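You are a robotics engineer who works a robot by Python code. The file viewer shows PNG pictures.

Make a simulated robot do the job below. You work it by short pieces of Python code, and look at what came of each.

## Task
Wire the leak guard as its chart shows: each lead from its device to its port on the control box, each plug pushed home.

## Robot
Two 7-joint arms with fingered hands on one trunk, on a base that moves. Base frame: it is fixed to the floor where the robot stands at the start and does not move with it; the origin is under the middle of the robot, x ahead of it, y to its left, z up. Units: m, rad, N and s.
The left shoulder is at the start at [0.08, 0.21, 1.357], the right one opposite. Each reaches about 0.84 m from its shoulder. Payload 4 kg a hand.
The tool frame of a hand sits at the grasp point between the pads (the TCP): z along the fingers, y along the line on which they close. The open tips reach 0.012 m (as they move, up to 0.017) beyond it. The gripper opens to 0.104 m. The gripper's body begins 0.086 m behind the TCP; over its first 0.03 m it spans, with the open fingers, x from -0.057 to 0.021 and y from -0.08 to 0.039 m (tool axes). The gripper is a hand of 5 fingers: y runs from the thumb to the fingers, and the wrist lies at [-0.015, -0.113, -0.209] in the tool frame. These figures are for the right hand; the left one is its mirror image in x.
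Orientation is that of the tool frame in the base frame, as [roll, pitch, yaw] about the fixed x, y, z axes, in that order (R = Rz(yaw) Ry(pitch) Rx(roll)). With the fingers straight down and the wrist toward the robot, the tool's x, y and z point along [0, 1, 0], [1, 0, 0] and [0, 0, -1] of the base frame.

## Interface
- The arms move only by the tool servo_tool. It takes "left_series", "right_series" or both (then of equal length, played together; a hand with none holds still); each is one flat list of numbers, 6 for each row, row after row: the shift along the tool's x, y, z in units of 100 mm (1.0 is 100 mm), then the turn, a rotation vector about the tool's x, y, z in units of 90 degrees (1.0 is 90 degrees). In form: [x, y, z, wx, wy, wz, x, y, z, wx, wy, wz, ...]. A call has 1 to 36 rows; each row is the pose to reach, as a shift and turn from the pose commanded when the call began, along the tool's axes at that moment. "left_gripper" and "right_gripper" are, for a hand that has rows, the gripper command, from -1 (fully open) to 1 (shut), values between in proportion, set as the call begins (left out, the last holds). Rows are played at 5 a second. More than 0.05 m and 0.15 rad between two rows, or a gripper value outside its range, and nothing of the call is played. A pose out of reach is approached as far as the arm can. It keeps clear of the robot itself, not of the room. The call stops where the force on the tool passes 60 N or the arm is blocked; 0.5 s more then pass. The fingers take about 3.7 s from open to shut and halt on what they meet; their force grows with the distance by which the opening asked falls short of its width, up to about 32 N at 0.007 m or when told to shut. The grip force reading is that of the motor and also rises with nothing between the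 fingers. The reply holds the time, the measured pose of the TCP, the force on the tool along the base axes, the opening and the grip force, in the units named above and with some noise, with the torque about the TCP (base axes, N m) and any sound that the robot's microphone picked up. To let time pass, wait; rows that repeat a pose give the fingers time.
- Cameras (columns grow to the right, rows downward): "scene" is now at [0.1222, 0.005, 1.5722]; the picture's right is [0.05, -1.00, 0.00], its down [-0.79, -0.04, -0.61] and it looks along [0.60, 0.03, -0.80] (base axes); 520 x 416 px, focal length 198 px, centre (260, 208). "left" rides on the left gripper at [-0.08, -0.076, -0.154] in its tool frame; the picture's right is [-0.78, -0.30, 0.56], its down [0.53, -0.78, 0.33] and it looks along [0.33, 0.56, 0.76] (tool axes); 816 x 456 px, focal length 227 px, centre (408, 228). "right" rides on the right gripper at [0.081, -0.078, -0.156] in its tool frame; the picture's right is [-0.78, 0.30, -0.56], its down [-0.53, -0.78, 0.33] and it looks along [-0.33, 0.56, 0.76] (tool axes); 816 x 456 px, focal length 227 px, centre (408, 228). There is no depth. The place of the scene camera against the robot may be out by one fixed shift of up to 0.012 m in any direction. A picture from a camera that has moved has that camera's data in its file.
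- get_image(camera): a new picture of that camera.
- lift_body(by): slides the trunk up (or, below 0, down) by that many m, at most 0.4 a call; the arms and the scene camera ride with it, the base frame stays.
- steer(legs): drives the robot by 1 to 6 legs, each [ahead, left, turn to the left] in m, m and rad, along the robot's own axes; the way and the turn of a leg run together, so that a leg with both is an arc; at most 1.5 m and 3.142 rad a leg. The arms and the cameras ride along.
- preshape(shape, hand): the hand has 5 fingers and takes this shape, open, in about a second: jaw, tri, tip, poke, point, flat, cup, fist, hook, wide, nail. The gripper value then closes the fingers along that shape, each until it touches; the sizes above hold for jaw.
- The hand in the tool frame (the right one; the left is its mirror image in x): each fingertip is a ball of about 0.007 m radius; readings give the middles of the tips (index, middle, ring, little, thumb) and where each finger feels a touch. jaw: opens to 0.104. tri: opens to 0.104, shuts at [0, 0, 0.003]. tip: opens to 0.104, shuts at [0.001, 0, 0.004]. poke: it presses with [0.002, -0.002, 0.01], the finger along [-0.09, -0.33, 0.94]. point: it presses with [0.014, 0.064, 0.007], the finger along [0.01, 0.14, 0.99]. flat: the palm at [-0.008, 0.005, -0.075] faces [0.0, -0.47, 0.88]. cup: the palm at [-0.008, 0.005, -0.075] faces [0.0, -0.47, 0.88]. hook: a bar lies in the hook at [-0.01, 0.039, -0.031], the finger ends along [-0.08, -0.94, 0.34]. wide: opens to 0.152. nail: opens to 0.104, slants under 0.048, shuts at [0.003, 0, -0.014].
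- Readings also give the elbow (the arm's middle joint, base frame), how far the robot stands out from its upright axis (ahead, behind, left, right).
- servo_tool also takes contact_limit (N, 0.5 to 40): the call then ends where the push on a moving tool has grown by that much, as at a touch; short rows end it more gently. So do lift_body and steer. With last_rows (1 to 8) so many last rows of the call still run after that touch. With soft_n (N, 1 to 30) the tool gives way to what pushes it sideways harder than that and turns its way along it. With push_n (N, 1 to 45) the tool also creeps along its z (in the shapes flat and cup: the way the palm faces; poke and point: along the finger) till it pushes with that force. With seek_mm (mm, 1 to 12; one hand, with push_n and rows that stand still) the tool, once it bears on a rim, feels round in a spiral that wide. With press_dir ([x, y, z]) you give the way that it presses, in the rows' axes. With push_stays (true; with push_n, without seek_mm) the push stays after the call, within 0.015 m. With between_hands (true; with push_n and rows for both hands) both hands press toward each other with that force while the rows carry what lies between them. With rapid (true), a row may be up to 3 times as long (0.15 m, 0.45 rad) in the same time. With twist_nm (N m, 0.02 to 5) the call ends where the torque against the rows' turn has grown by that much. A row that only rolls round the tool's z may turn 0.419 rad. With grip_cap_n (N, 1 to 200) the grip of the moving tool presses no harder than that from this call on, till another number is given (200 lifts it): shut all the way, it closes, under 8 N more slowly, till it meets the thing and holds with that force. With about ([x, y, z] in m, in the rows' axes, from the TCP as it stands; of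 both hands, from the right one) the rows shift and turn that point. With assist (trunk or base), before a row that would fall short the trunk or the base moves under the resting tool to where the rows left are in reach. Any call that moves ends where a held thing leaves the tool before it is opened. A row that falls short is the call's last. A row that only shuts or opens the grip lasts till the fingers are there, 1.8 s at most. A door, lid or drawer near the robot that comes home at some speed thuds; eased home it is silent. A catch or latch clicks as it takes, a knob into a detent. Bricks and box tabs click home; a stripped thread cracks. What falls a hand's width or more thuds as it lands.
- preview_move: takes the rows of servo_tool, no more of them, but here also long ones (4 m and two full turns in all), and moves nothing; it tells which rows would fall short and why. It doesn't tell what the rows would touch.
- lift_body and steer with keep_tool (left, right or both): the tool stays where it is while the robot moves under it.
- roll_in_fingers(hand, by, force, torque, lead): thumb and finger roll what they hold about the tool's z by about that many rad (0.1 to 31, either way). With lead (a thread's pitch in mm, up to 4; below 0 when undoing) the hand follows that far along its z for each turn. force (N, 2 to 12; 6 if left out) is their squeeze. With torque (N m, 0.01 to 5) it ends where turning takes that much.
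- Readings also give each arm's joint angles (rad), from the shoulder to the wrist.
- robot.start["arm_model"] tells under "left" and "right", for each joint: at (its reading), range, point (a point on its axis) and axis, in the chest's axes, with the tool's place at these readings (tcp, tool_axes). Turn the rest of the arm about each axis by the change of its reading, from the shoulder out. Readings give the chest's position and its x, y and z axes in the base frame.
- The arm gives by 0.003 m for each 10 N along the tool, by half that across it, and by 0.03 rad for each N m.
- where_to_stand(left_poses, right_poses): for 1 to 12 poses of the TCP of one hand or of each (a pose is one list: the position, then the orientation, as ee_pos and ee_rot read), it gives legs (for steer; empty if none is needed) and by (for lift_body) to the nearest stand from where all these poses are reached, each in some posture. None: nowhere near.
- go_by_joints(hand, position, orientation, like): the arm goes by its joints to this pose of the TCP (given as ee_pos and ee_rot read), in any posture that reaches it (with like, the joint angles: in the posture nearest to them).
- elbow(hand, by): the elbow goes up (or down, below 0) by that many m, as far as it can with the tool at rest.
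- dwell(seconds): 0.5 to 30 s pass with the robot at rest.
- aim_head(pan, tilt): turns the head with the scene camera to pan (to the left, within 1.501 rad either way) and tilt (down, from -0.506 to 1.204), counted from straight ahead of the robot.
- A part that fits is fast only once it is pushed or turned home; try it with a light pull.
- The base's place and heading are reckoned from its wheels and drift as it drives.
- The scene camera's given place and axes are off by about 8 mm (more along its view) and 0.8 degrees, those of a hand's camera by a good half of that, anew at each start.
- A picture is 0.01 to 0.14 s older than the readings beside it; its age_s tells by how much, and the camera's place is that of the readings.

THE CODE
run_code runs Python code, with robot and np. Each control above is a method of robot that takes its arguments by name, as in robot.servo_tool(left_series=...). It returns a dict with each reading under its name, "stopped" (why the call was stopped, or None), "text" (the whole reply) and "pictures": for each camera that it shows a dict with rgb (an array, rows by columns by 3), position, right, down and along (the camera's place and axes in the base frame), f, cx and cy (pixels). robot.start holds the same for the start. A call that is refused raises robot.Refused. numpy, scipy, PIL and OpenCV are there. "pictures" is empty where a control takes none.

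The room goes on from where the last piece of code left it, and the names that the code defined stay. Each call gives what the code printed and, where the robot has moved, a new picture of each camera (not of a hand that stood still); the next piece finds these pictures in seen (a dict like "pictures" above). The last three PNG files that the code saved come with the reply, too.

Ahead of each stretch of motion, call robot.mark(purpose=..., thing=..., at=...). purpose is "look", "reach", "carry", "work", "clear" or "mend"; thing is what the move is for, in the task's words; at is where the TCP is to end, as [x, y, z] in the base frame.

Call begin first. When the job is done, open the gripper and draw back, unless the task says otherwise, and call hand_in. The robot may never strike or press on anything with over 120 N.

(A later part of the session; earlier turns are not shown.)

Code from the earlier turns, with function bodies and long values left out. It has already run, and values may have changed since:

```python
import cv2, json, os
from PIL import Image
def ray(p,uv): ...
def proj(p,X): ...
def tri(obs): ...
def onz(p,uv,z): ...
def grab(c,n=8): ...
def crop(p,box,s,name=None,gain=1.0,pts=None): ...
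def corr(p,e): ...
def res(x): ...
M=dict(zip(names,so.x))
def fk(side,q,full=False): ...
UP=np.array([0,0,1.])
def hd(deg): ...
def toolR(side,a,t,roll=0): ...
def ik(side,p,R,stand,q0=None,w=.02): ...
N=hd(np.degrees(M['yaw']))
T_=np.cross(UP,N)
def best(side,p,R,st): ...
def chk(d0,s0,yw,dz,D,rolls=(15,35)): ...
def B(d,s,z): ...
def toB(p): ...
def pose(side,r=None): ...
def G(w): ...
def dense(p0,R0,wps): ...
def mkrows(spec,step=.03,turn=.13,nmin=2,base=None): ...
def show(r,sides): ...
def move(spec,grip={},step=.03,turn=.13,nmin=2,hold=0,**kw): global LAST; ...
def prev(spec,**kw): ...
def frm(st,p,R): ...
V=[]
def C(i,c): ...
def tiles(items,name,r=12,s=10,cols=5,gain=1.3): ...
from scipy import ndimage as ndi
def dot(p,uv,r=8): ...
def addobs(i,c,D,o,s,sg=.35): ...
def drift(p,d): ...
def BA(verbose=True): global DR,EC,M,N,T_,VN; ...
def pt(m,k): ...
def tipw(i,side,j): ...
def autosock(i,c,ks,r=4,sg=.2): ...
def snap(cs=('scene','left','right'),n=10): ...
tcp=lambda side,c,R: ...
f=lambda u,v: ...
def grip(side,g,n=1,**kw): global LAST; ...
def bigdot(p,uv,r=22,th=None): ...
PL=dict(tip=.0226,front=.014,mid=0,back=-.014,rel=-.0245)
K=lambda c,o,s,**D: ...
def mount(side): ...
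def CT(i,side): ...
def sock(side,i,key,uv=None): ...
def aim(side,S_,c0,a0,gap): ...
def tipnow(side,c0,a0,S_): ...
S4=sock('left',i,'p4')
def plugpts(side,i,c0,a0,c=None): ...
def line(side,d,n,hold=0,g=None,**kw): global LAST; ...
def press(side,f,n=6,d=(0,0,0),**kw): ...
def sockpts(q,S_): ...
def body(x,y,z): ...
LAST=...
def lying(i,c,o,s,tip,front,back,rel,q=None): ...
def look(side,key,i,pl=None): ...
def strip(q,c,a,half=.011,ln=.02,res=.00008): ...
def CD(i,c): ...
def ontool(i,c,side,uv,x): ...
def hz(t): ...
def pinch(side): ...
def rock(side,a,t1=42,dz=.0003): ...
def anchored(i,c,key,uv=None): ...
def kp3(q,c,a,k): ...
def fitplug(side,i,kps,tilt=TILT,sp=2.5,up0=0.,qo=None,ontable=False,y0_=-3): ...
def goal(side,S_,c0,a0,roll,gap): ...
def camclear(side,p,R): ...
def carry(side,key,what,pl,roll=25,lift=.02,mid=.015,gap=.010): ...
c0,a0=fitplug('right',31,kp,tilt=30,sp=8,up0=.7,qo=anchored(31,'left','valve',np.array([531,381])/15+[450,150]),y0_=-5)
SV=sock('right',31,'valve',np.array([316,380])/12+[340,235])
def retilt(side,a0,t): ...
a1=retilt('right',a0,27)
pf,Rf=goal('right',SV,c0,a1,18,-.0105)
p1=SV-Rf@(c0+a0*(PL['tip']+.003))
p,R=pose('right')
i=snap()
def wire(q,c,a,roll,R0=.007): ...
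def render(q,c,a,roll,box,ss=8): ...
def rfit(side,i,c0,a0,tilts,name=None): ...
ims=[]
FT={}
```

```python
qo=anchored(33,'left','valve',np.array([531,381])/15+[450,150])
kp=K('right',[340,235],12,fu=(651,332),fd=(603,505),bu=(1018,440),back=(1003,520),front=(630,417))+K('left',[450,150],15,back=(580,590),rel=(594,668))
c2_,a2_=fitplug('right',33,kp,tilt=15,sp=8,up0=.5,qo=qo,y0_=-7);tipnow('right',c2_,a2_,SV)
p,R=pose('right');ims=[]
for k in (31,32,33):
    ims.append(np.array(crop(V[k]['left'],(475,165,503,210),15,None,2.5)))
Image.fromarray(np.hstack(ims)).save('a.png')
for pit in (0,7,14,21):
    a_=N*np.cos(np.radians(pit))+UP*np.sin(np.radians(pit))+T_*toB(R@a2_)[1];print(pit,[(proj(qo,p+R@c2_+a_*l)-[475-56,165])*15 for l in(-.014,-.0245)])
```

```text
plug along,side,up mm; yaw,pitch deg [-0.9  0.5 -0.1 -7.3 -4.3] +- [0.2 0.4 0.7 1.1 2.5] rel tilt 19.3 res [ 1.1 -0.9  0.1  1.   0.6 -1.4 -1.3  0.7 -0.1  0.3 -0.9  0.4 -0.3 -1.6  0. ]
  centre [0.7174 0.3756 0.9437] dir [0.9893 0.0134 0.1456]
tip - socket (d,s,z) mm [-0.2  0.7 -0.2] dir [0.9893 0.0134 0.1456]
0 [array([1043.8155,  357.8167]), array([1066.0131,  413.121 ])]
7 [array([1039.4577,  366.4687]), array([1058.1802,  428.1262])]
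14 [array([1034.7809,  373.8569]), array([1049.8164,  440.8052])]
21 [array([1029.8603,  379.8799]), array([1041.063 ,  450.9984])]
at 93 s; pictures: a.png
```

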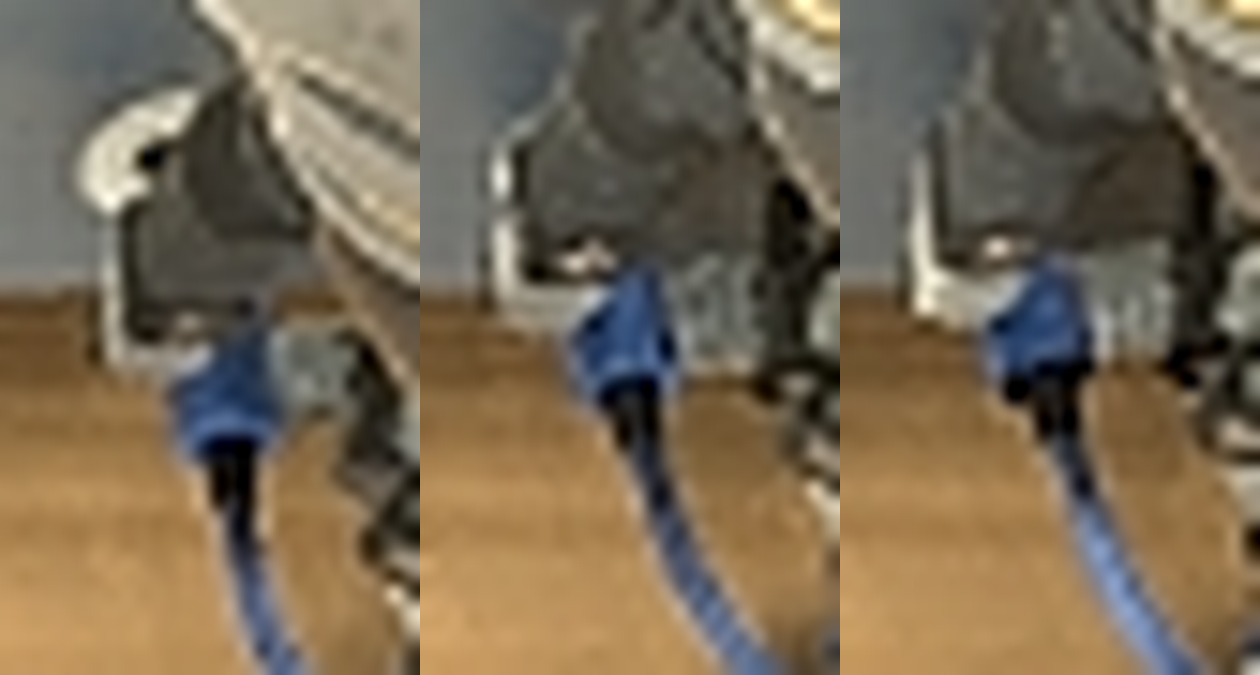

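```python
c0,a0=c2_,a2_
p,R=pose('right');line('right',B(0,-.0016,-.0005),4,hold=3,push_n=2,press_dir=(R.T@N).tolist());i=snap();tipnow('right',c0,a0,SV);look('right','valve',i,(c0,a0))
```

```text
t 94.5 stopped: None
  right [0.7894 0.1754 0.9456] B [0.7181 0.3719 0.9456] F(B) [-1.9 -0.5  0.8] w 0.0147 g 14.4 q [-0.532, 1.028, -0.531, 0.646, -0.065, -1.677, 2.69]
  > left_mean force: [0.18, -0.13, -0.22]
  > right_mean force: [-1.17, 0.29, 1.16]
  > right_touch: [[0.0006, 0.0064, 0.0026], -, -, -, [-0.0003, -0.0069, 0.0028]]
  > right joints allow a turn about the tool's z of: [0.524, -6.283]
  moment [0.   0.   0.03]
view 34
tip - socket (d,s,z) mm [ 1.3 -0.9 -1.2] dir [0.9893 0.0134 0.1456]
other box (450, 150, 520, 220)
at 94 s; pictures: scene, a.png, b.png
```

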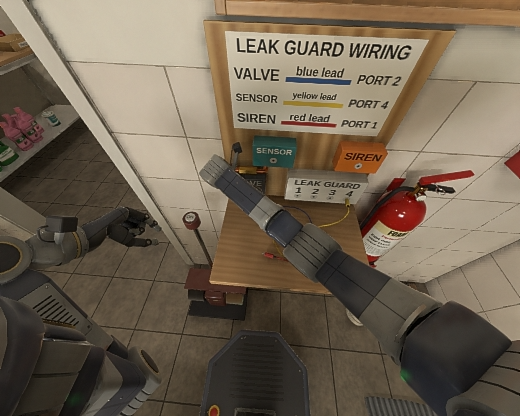

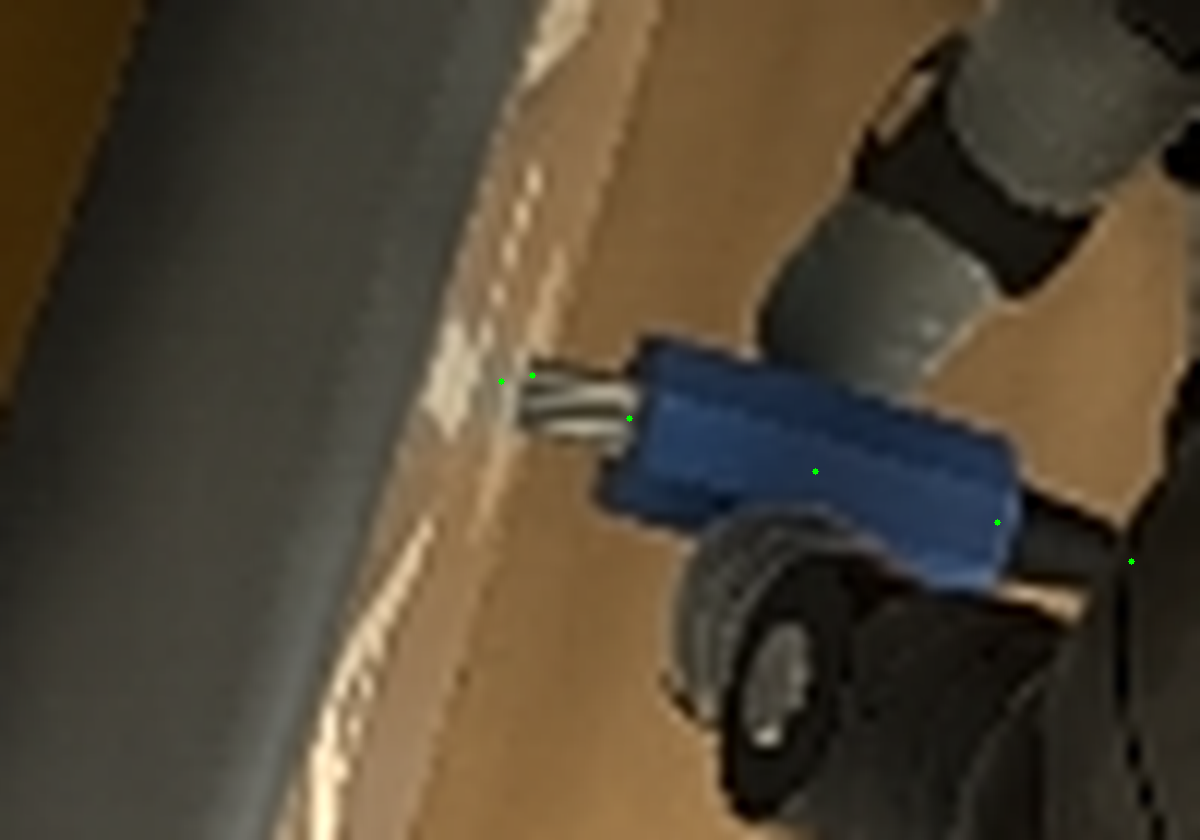

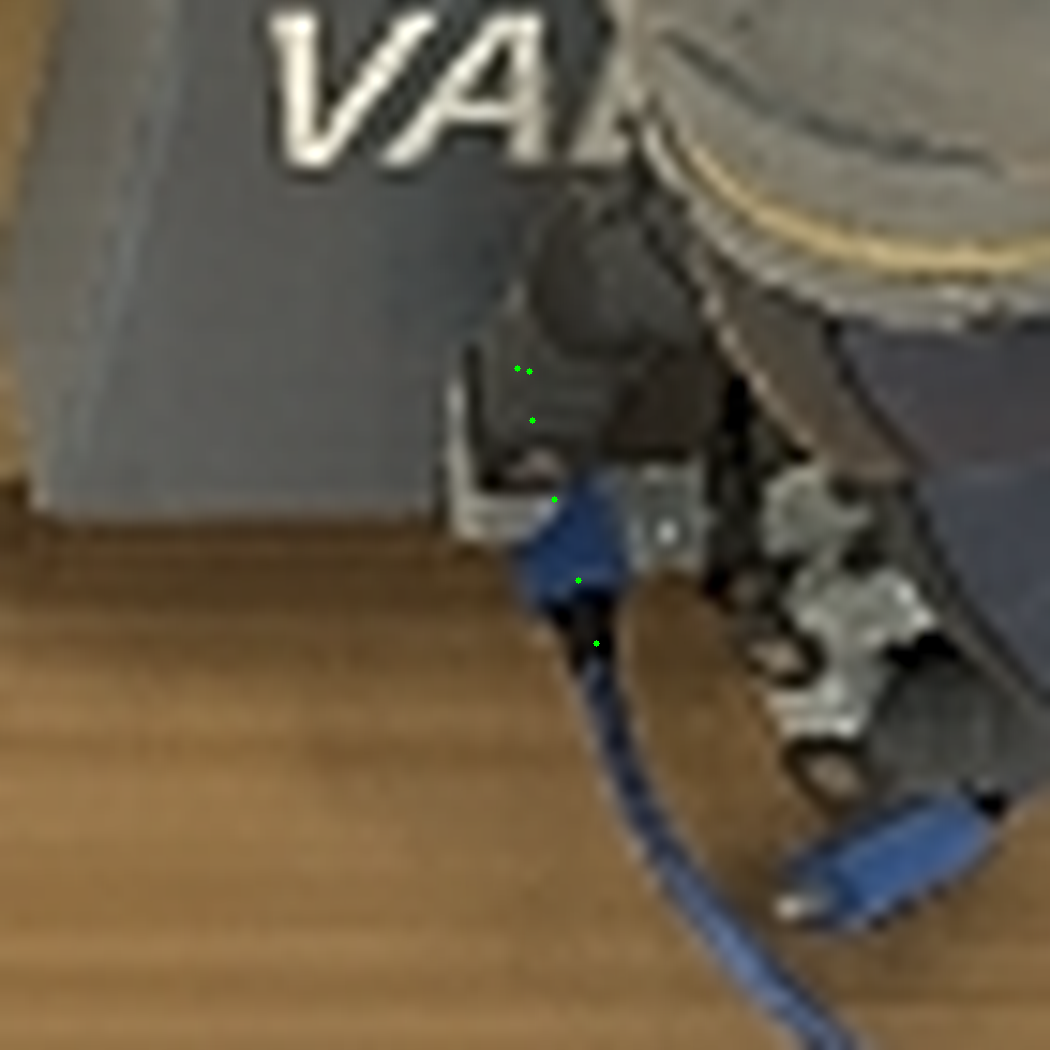

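```python
p,R=pose('right');print(toB(p+R@c0-SV))
line('right',B(0,0,.0045),5,hold=2,push_n=2.5,press_dir=(R.T@N).tolist());i=snap();p,R=pose('right');print(toB(p+R@c0-SV));look('right','valve',i,(c0,a0))
```

```text
[-0.022  -0.0012 -0.0046]
t 96.2 stopped: None
  right [0.7896 0.1754 0.9507] B [0.7183 0.3719 0.9507] F(B) [-1.8  0.3  0. ] w 0.0142 g 13.6 q [-0.531, 1.031, -0.529, 0.656, -0.065, -1.689, 2.684]
  > left_mean force: [0.03, 0.41, -0.2]
  > right_mean force: [-2.53, 0.7, -1.02]
  > right_touch: [[0.0, 0.0075, 0.0035], -, -, -, [0.0001, -0.0073, 0.0029]]
  > right joints allow a turn about the tool's z of: [0.524, -6.283]
  moment [0.0213 0.0367 0.    ]
view 35
[-0.0218 -0.0011  0.0005]
other box (450, 150, 520, 220)
at 96 s; pictures: scene, right, a.png, b.png
```

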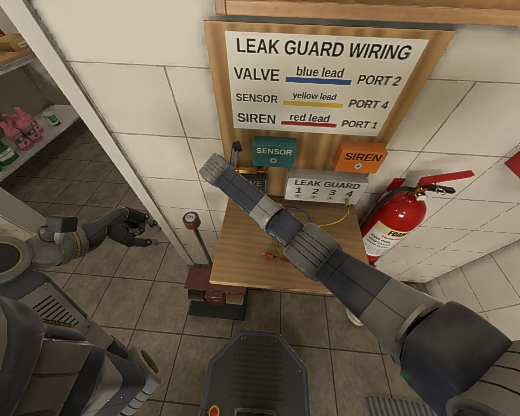

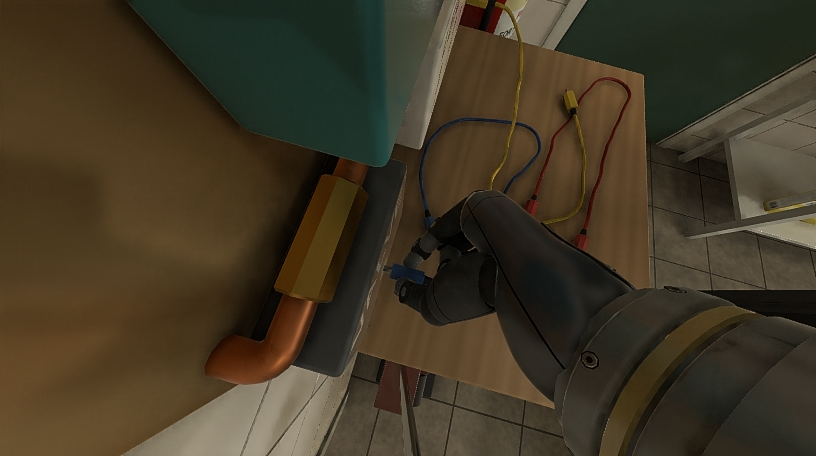

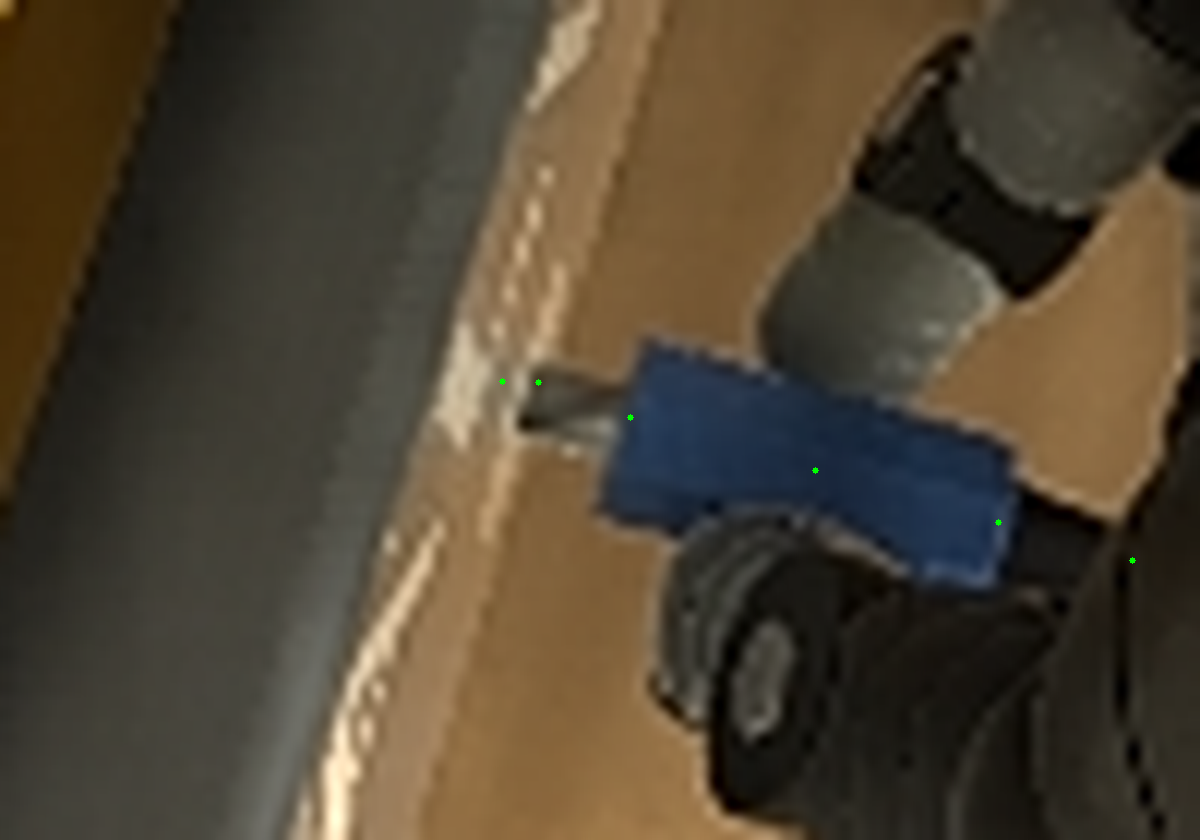

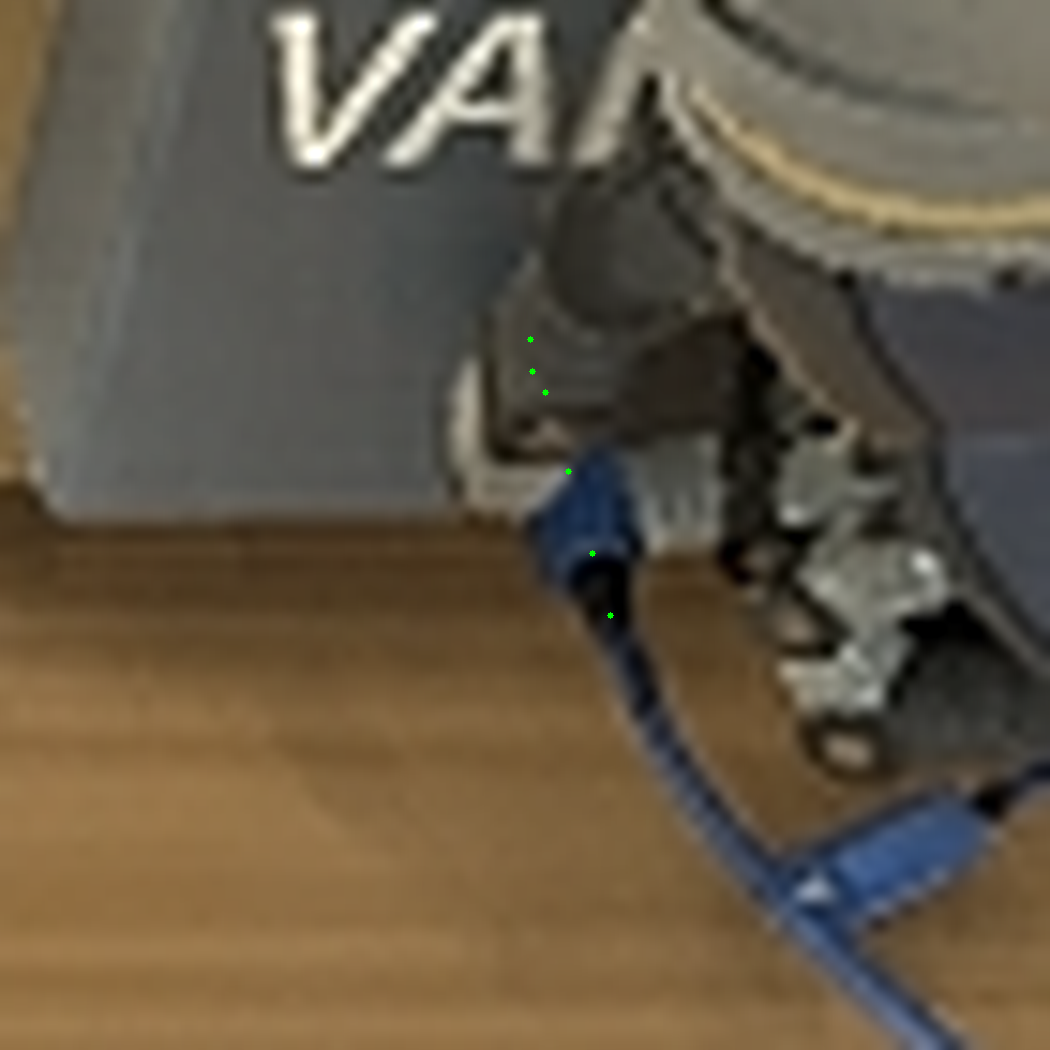

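```python
press('right',11,7,d=T_*.0004);i=snap();p,R=pose('right');print(toB(p+R@c0-SV));look('right','valve',i,(c0,a0))
```

```text
t 97.8 stopped: None
  right [0.7923 0.1756 0.9492] B [0.7208 0.3728 0.9492] F(B) [-10.3  -0.2   0.9] w 0.0146 g 13.9 q [-0.538, 1.054, -0.524, 0.606, -0.059, -1.669, 2.677]
  > left_mean force: [0.08, -0.1, -0.15]
  > right_mean force: [-7.24, 1.72, -0.54]
  > right_touch: [[0.0002, 0.0072, 0.0032], -, -, -, [0.0002, -0.0059, 0.0034]]
  > right joints allow a turn about the tool's z of: [0.524, -6.283]
  moment [-0.0103  0.0387  0.03  ]
view 36
[-0.0192 -0.0002 -0.001 ]
other box (450, 150, 520, 220)
at 98 s; pictures: scene, right, a.png, b.png
```

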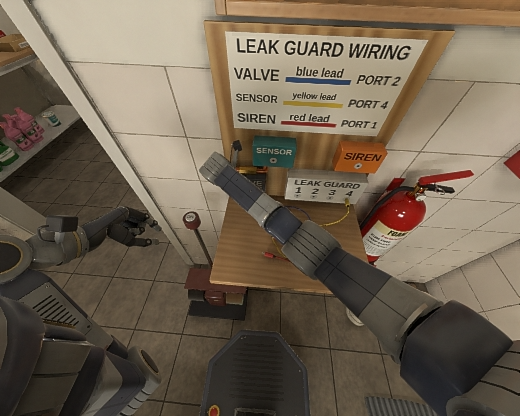

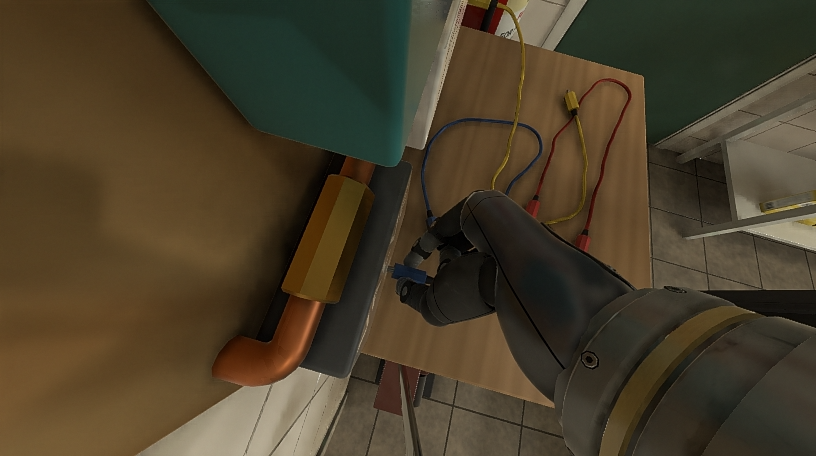

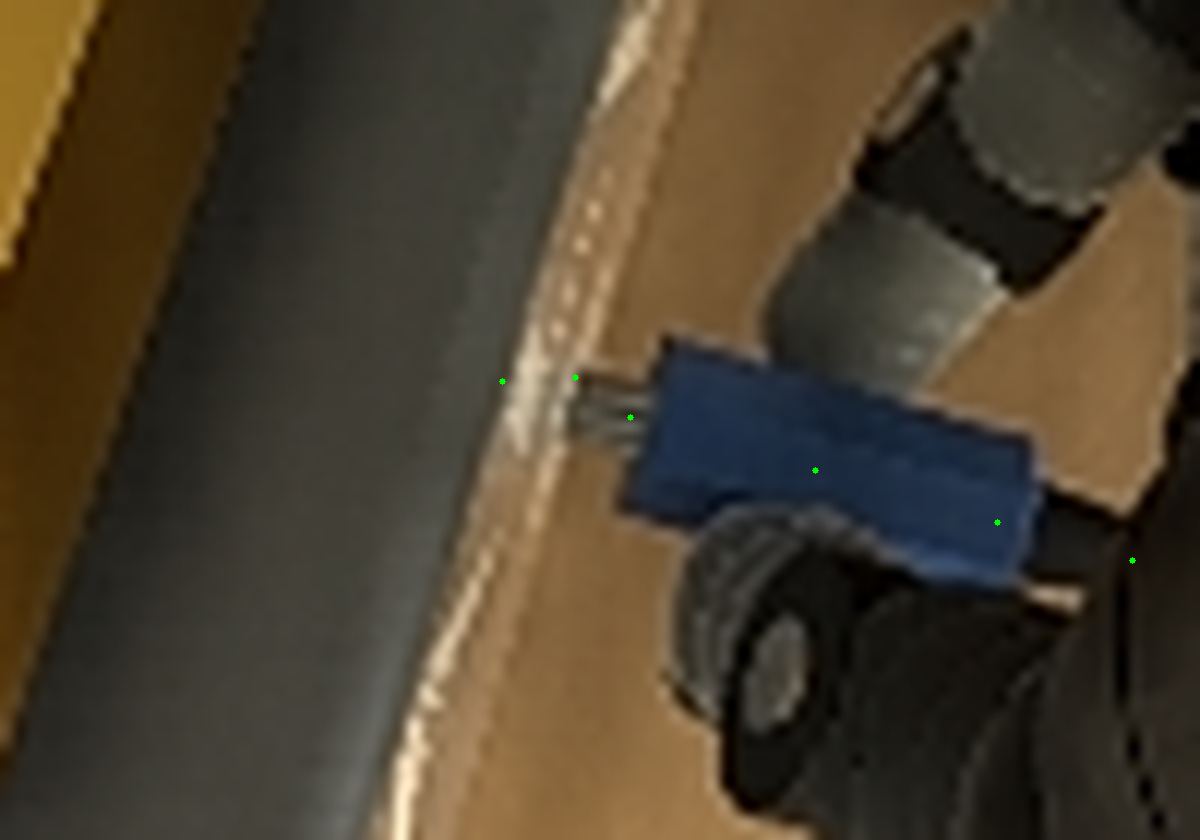

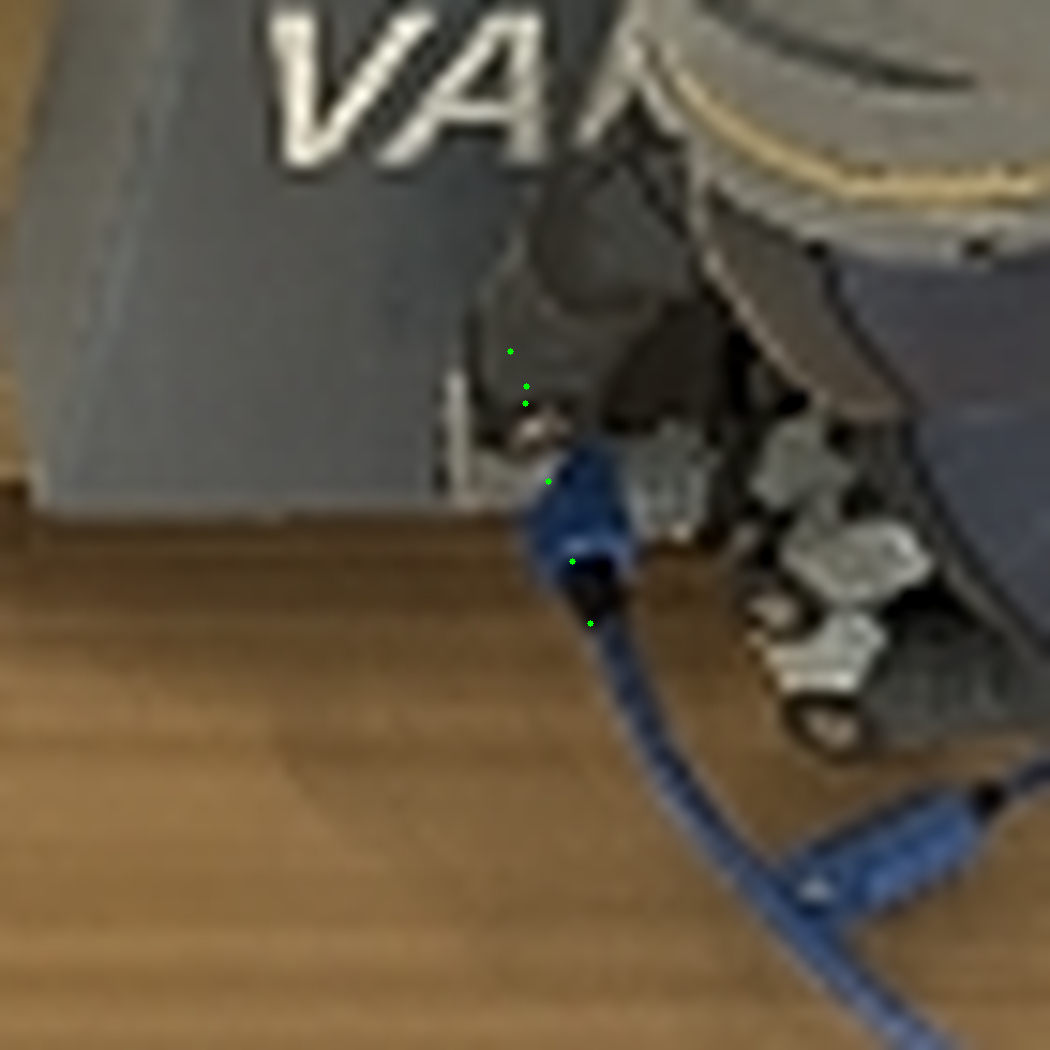

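```python
press('right',15,6,d=UP*.0004,grip_cap_n=18,g=1);i=snap();p,R=pose('right');print(toB(p+R@c0-SV));look('right','valve',i,(c0,a0))
```

```text
t 99.3 stopped: None
  right [0.796  0.1748 0.9515] B [0.7246 0.373  0.9515] F(B) [-14.   -1.5   1.4] w 0.0126 g 18.2 q [-0.541, 1.065, -0.522, 0.586, -0.058, -1.66, 2.674]
  > left_mean force: [-0.1, 0.13, -0.22]
  > right_mean force: [-12.37, 1.95, 1.35]
  > right_touch: [[0.0007, 0.0065, 0.0038], -, -, -, [-0.0021, -0.0059, 0.0024]]
  > right joints allow a turn about the tool's z of: [0.524, -6.283]
  moment [ 0.0065  0.0535 -0.01  ]
view 37
[-0.0155 -0.0001  0.0013]
other box (450, 150, 520, 220)
at 99 s; pictures: scene, a.png, b.png
```

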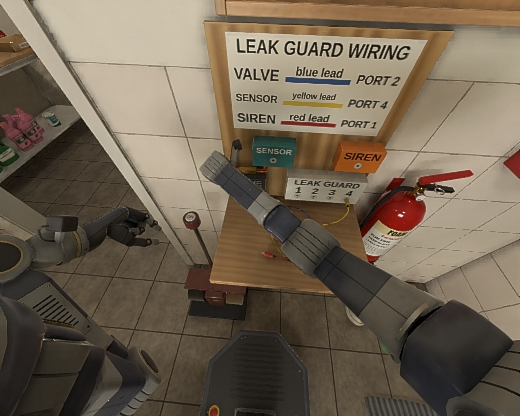

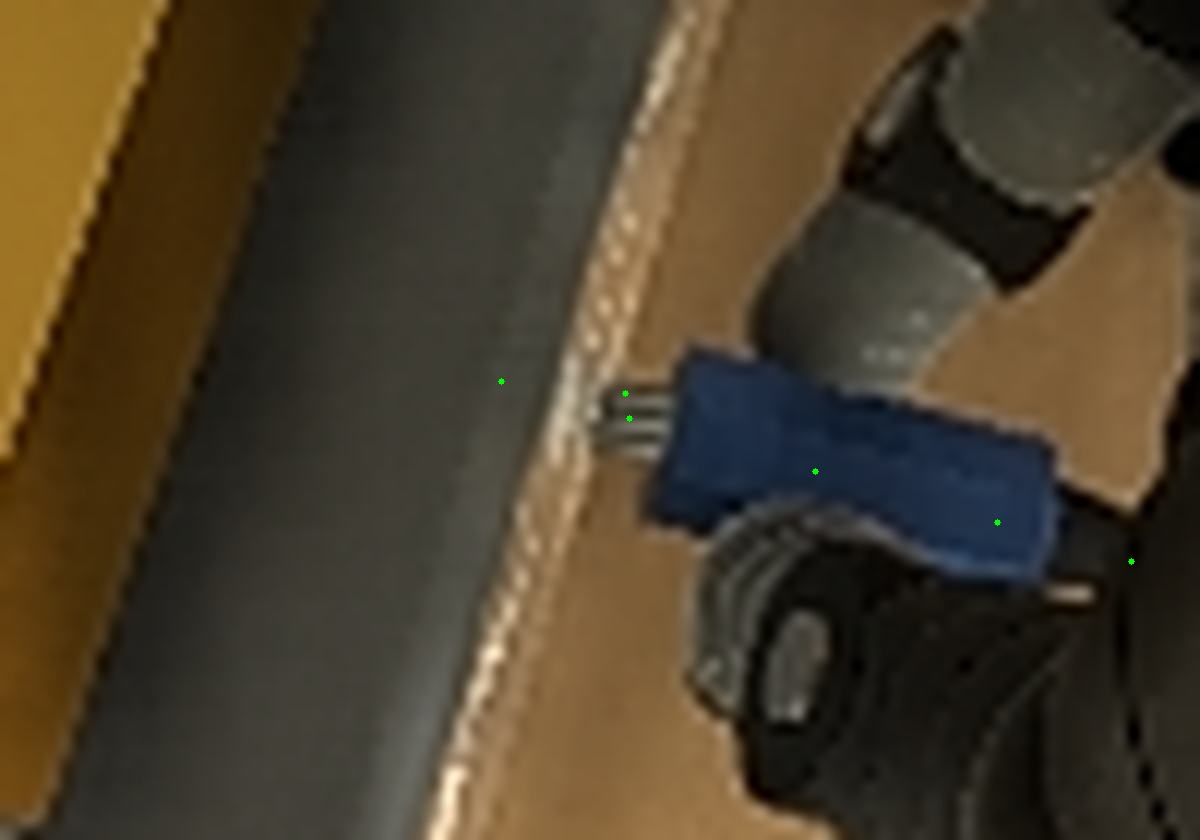

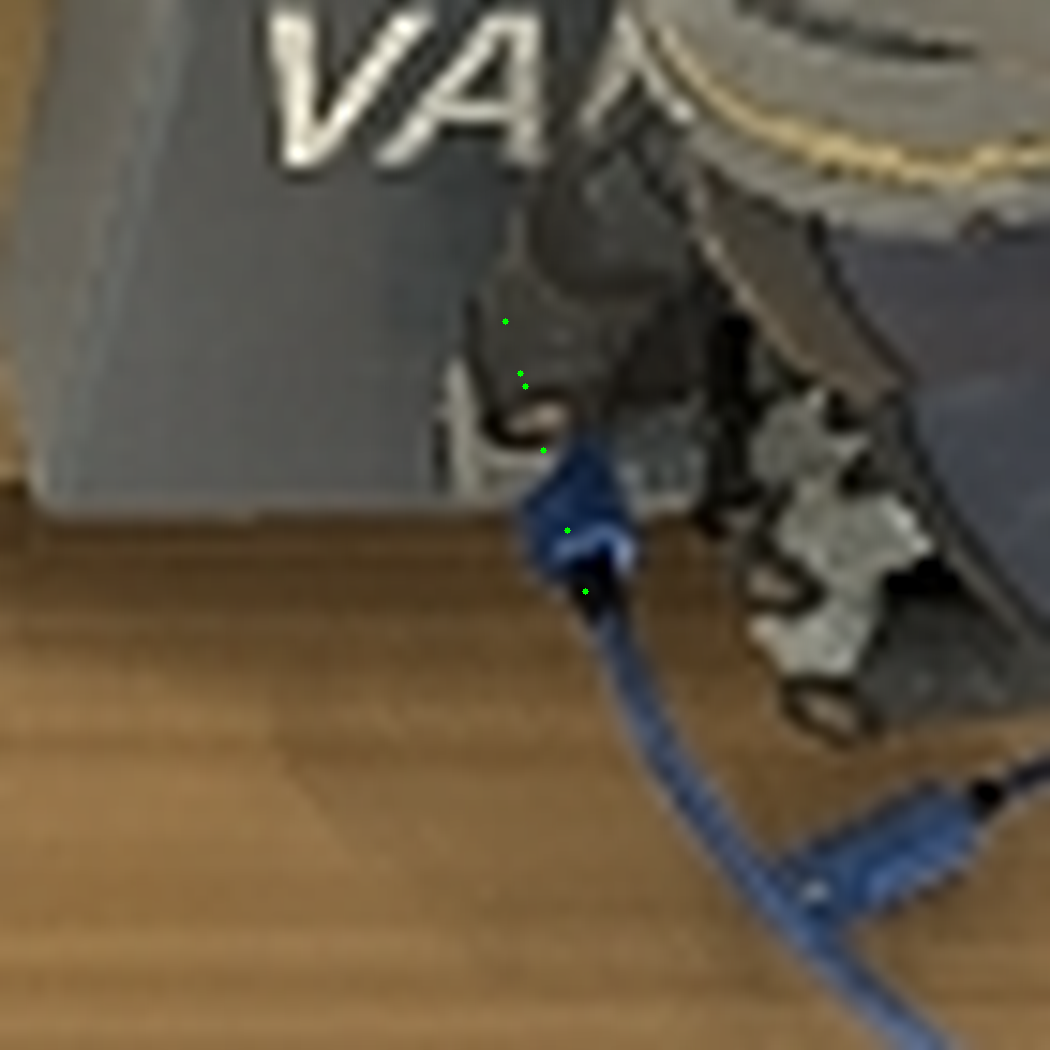

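```python
line('right',B(-.0045,.001,0),3,hold=2);print(toB(np.array(LAST['right_mean force'])));i=snap();p,R=pose('right');print(toB(p+R@c0-SV))
def sstrip(side,k,S_):
    q=CT(k,side);im=strip(q,S_-N*.017,N,half=.013,ln=.022,res=.00008);cv2.putText(im,str(k),(20,34),0,.5,(255,255,255),1);return im
ims=[sstrip('right',k,SV) for k in (35,36,37,i)]+[sstrip('left',k,S4) for k in (8,9)]
Image.fromarray(np.vstack([np.hstack(ims[k:k+2]) for k in range(0,6,2)])).save('a.png')
```

```text
t 100.4 stopped: None
  right [0.7946 0.1762 0.9505] B [0.7229 0.374  0.9505] F(B) [-8.3 -1.3  1.2] w 0.013 g 18.1 q [-0.539, 1.056, -0.522, 0.604, -0.061, -1.667, 2.677]
  > left_mean force: [-0.09, 0.37, 0.27]
  > right_mean force: [-8.28, 1.61, 1.77]
  > right_touch: [[0.0008, 0.0073, 0.004], -, -, -, [0.001, -0.0053, 0.0042]]
  > right joints allow a turn about the tool's z of: [0.524, -6.283]
  moment [-0.0077  0.029   0.05  ]
[-8.4161 -0.566   1.77  ]
view 38
[-0.0172  0.0009  0.0003]
at 101 s; pictures: scene, a.png
```

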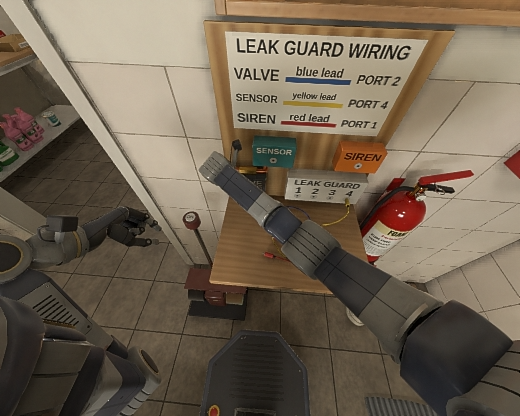

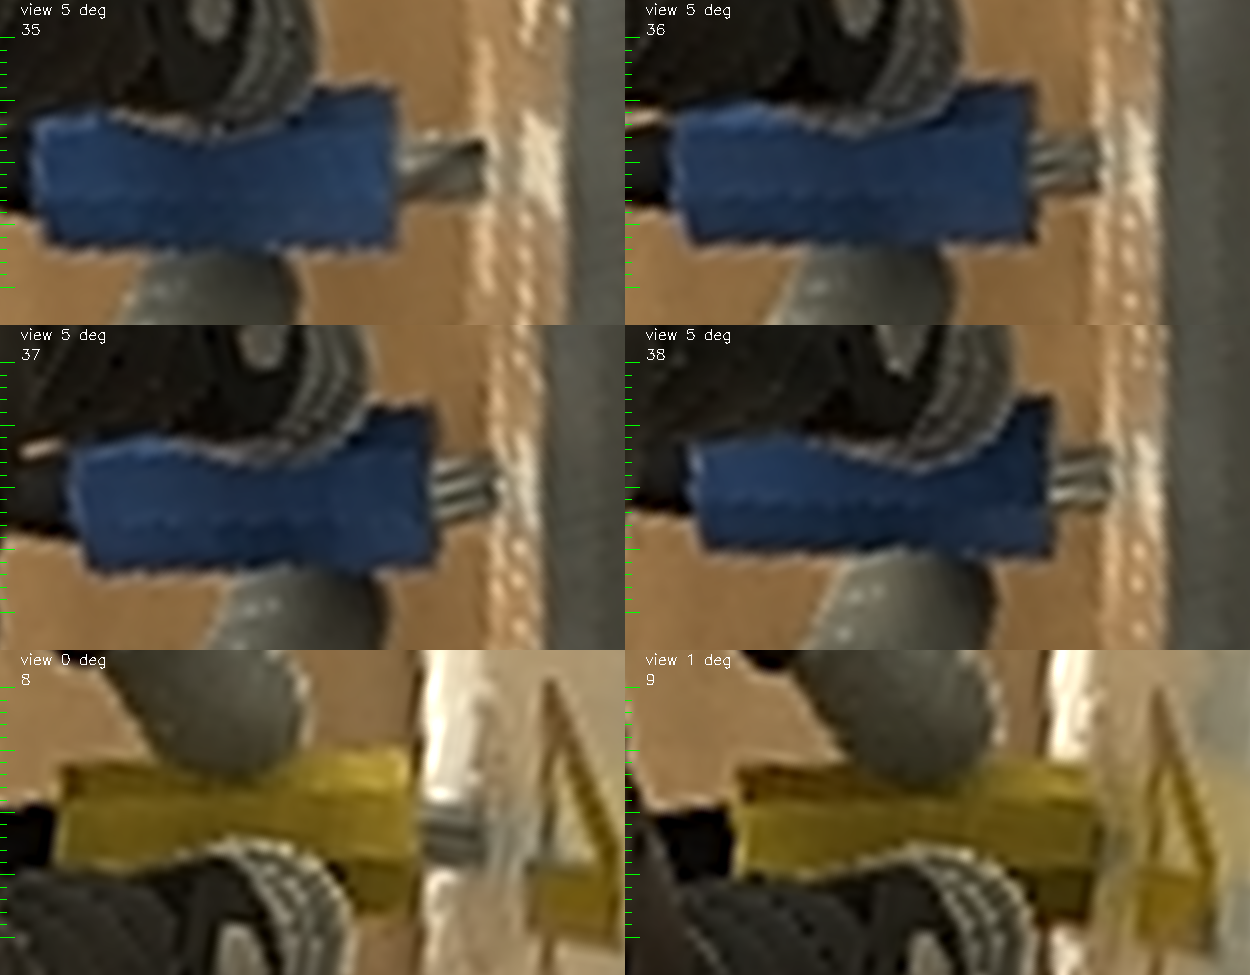

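```python
press('right',18,5,d=T_*.0004);i=snap();p,R=pose('right');print(toB(p+R@c0-SV))
Image.fromarray(np.hstack([sstrip('right',k,SV) for k in (38,i)])).save('a.png')
```

```text
t 101.7 stopped: None
  right [0.7959 0.1766 0.9503] B [0.7241 0.3747 0.9503] F(B) [-14.5  -2.5   3.4] w 0.013 g 18.0 q [-0.546, 1.073, -0.518, 0.569, -0.058, -1.653, 2.674]
  > left_mean force: [0.08, -0.08, -0.02]
  > right_mean force: [-14.11, 1.4, 2.16]
  > right_touch: [[0.0013, 0.0071, 0.0038], -, -, -, [0.0004, -0.0057, 0.0044]]
  > right joints allow a turn about the tool's z of: [0.524, -6.283]
  moment [-0.0057  0.0606  0.    ]
view 39
[-0.016   0.0016  0.0001]
at 102 s; pictures: scene, a.png
```

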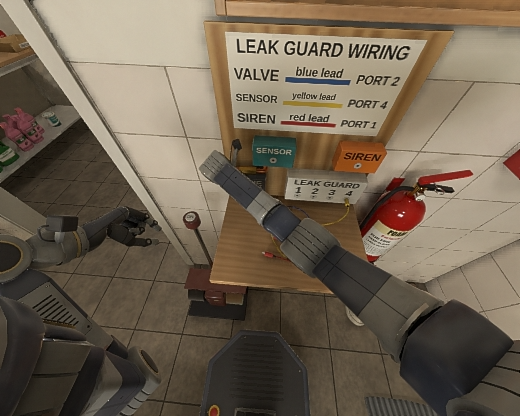

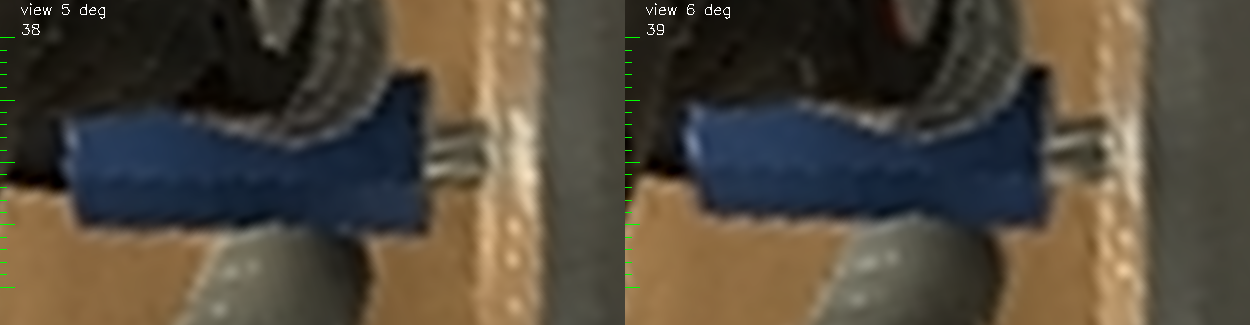

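```python
def shift(c,i0,i1,box):
    g=lambda i:np.asarray(V[i][c]['rgb'],np.float32).mean(2)
    T=g(i0)[box[1]:box[3],box[0]:box[2]];Wm=np.array([[1,0,box[0]],[0,1,box[1]]],np.float32)
    cc,Wm=cv2.findTransformECC(T,g(i1),Wm,cv2.MOTION_TRANSLATION,(3,60,1e-5),None,3);return Wm[:,2]-box[:2]
ims=[]
for k in (35,37,39):
    sh=shift('left',23,k,(448,145,476,190));uv=dot(V[23]['left'],(485.6,175.3),1)+sh;q=anchored(k,'left','valve',uv);gap={35:.0072,37:.0048,39:.0045}[k]
    im=np.array(crop(V[k]['left'],(476,170,500,200),18,None,2.8));F,Bk,n,w=wire(q,pt(M,'valve')-N*(gap+.014),N,0,.0068)
    for ring in (F,Bk): cv2.polylines(im,[np.round((proj(q,ring)-[476,170])*18).astype(np.int32)],True,(0,255,0),1)
    cv2.circle(im,tuple(np.round((proj(q,pt(M,'valve')-N*(gap+.0385))-[476,170])*18).astype(int).tolist()),3,(255,0,0),-1);ims.append(im);print(k,sh)
Image.fromarray(np.hstack(ims)).save('a.png')
crop(V[39]['scene'],(195,125,285,215),12,'b.png',2)
crop(V[39]['left'],(430,0,700,230),4.5,'c.png',1.8);print(LAST['right_fingertips'])
```

```text
35 [-0.0378 -0.0438]
37 [-0.4386 -0.1904]
39 [-0.5692 -0.2932]
[[0.0018, 0.0112, 0.0031], [-0.0081, -0.0015, -0.059], [-0.0255, -0.0056, -0.0647], [-0.0368, -0.0052, -0.07], [0.0005, -0.0097, 0.0022]]
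at 102 s; pictures: a.png, b.png, c.png
```

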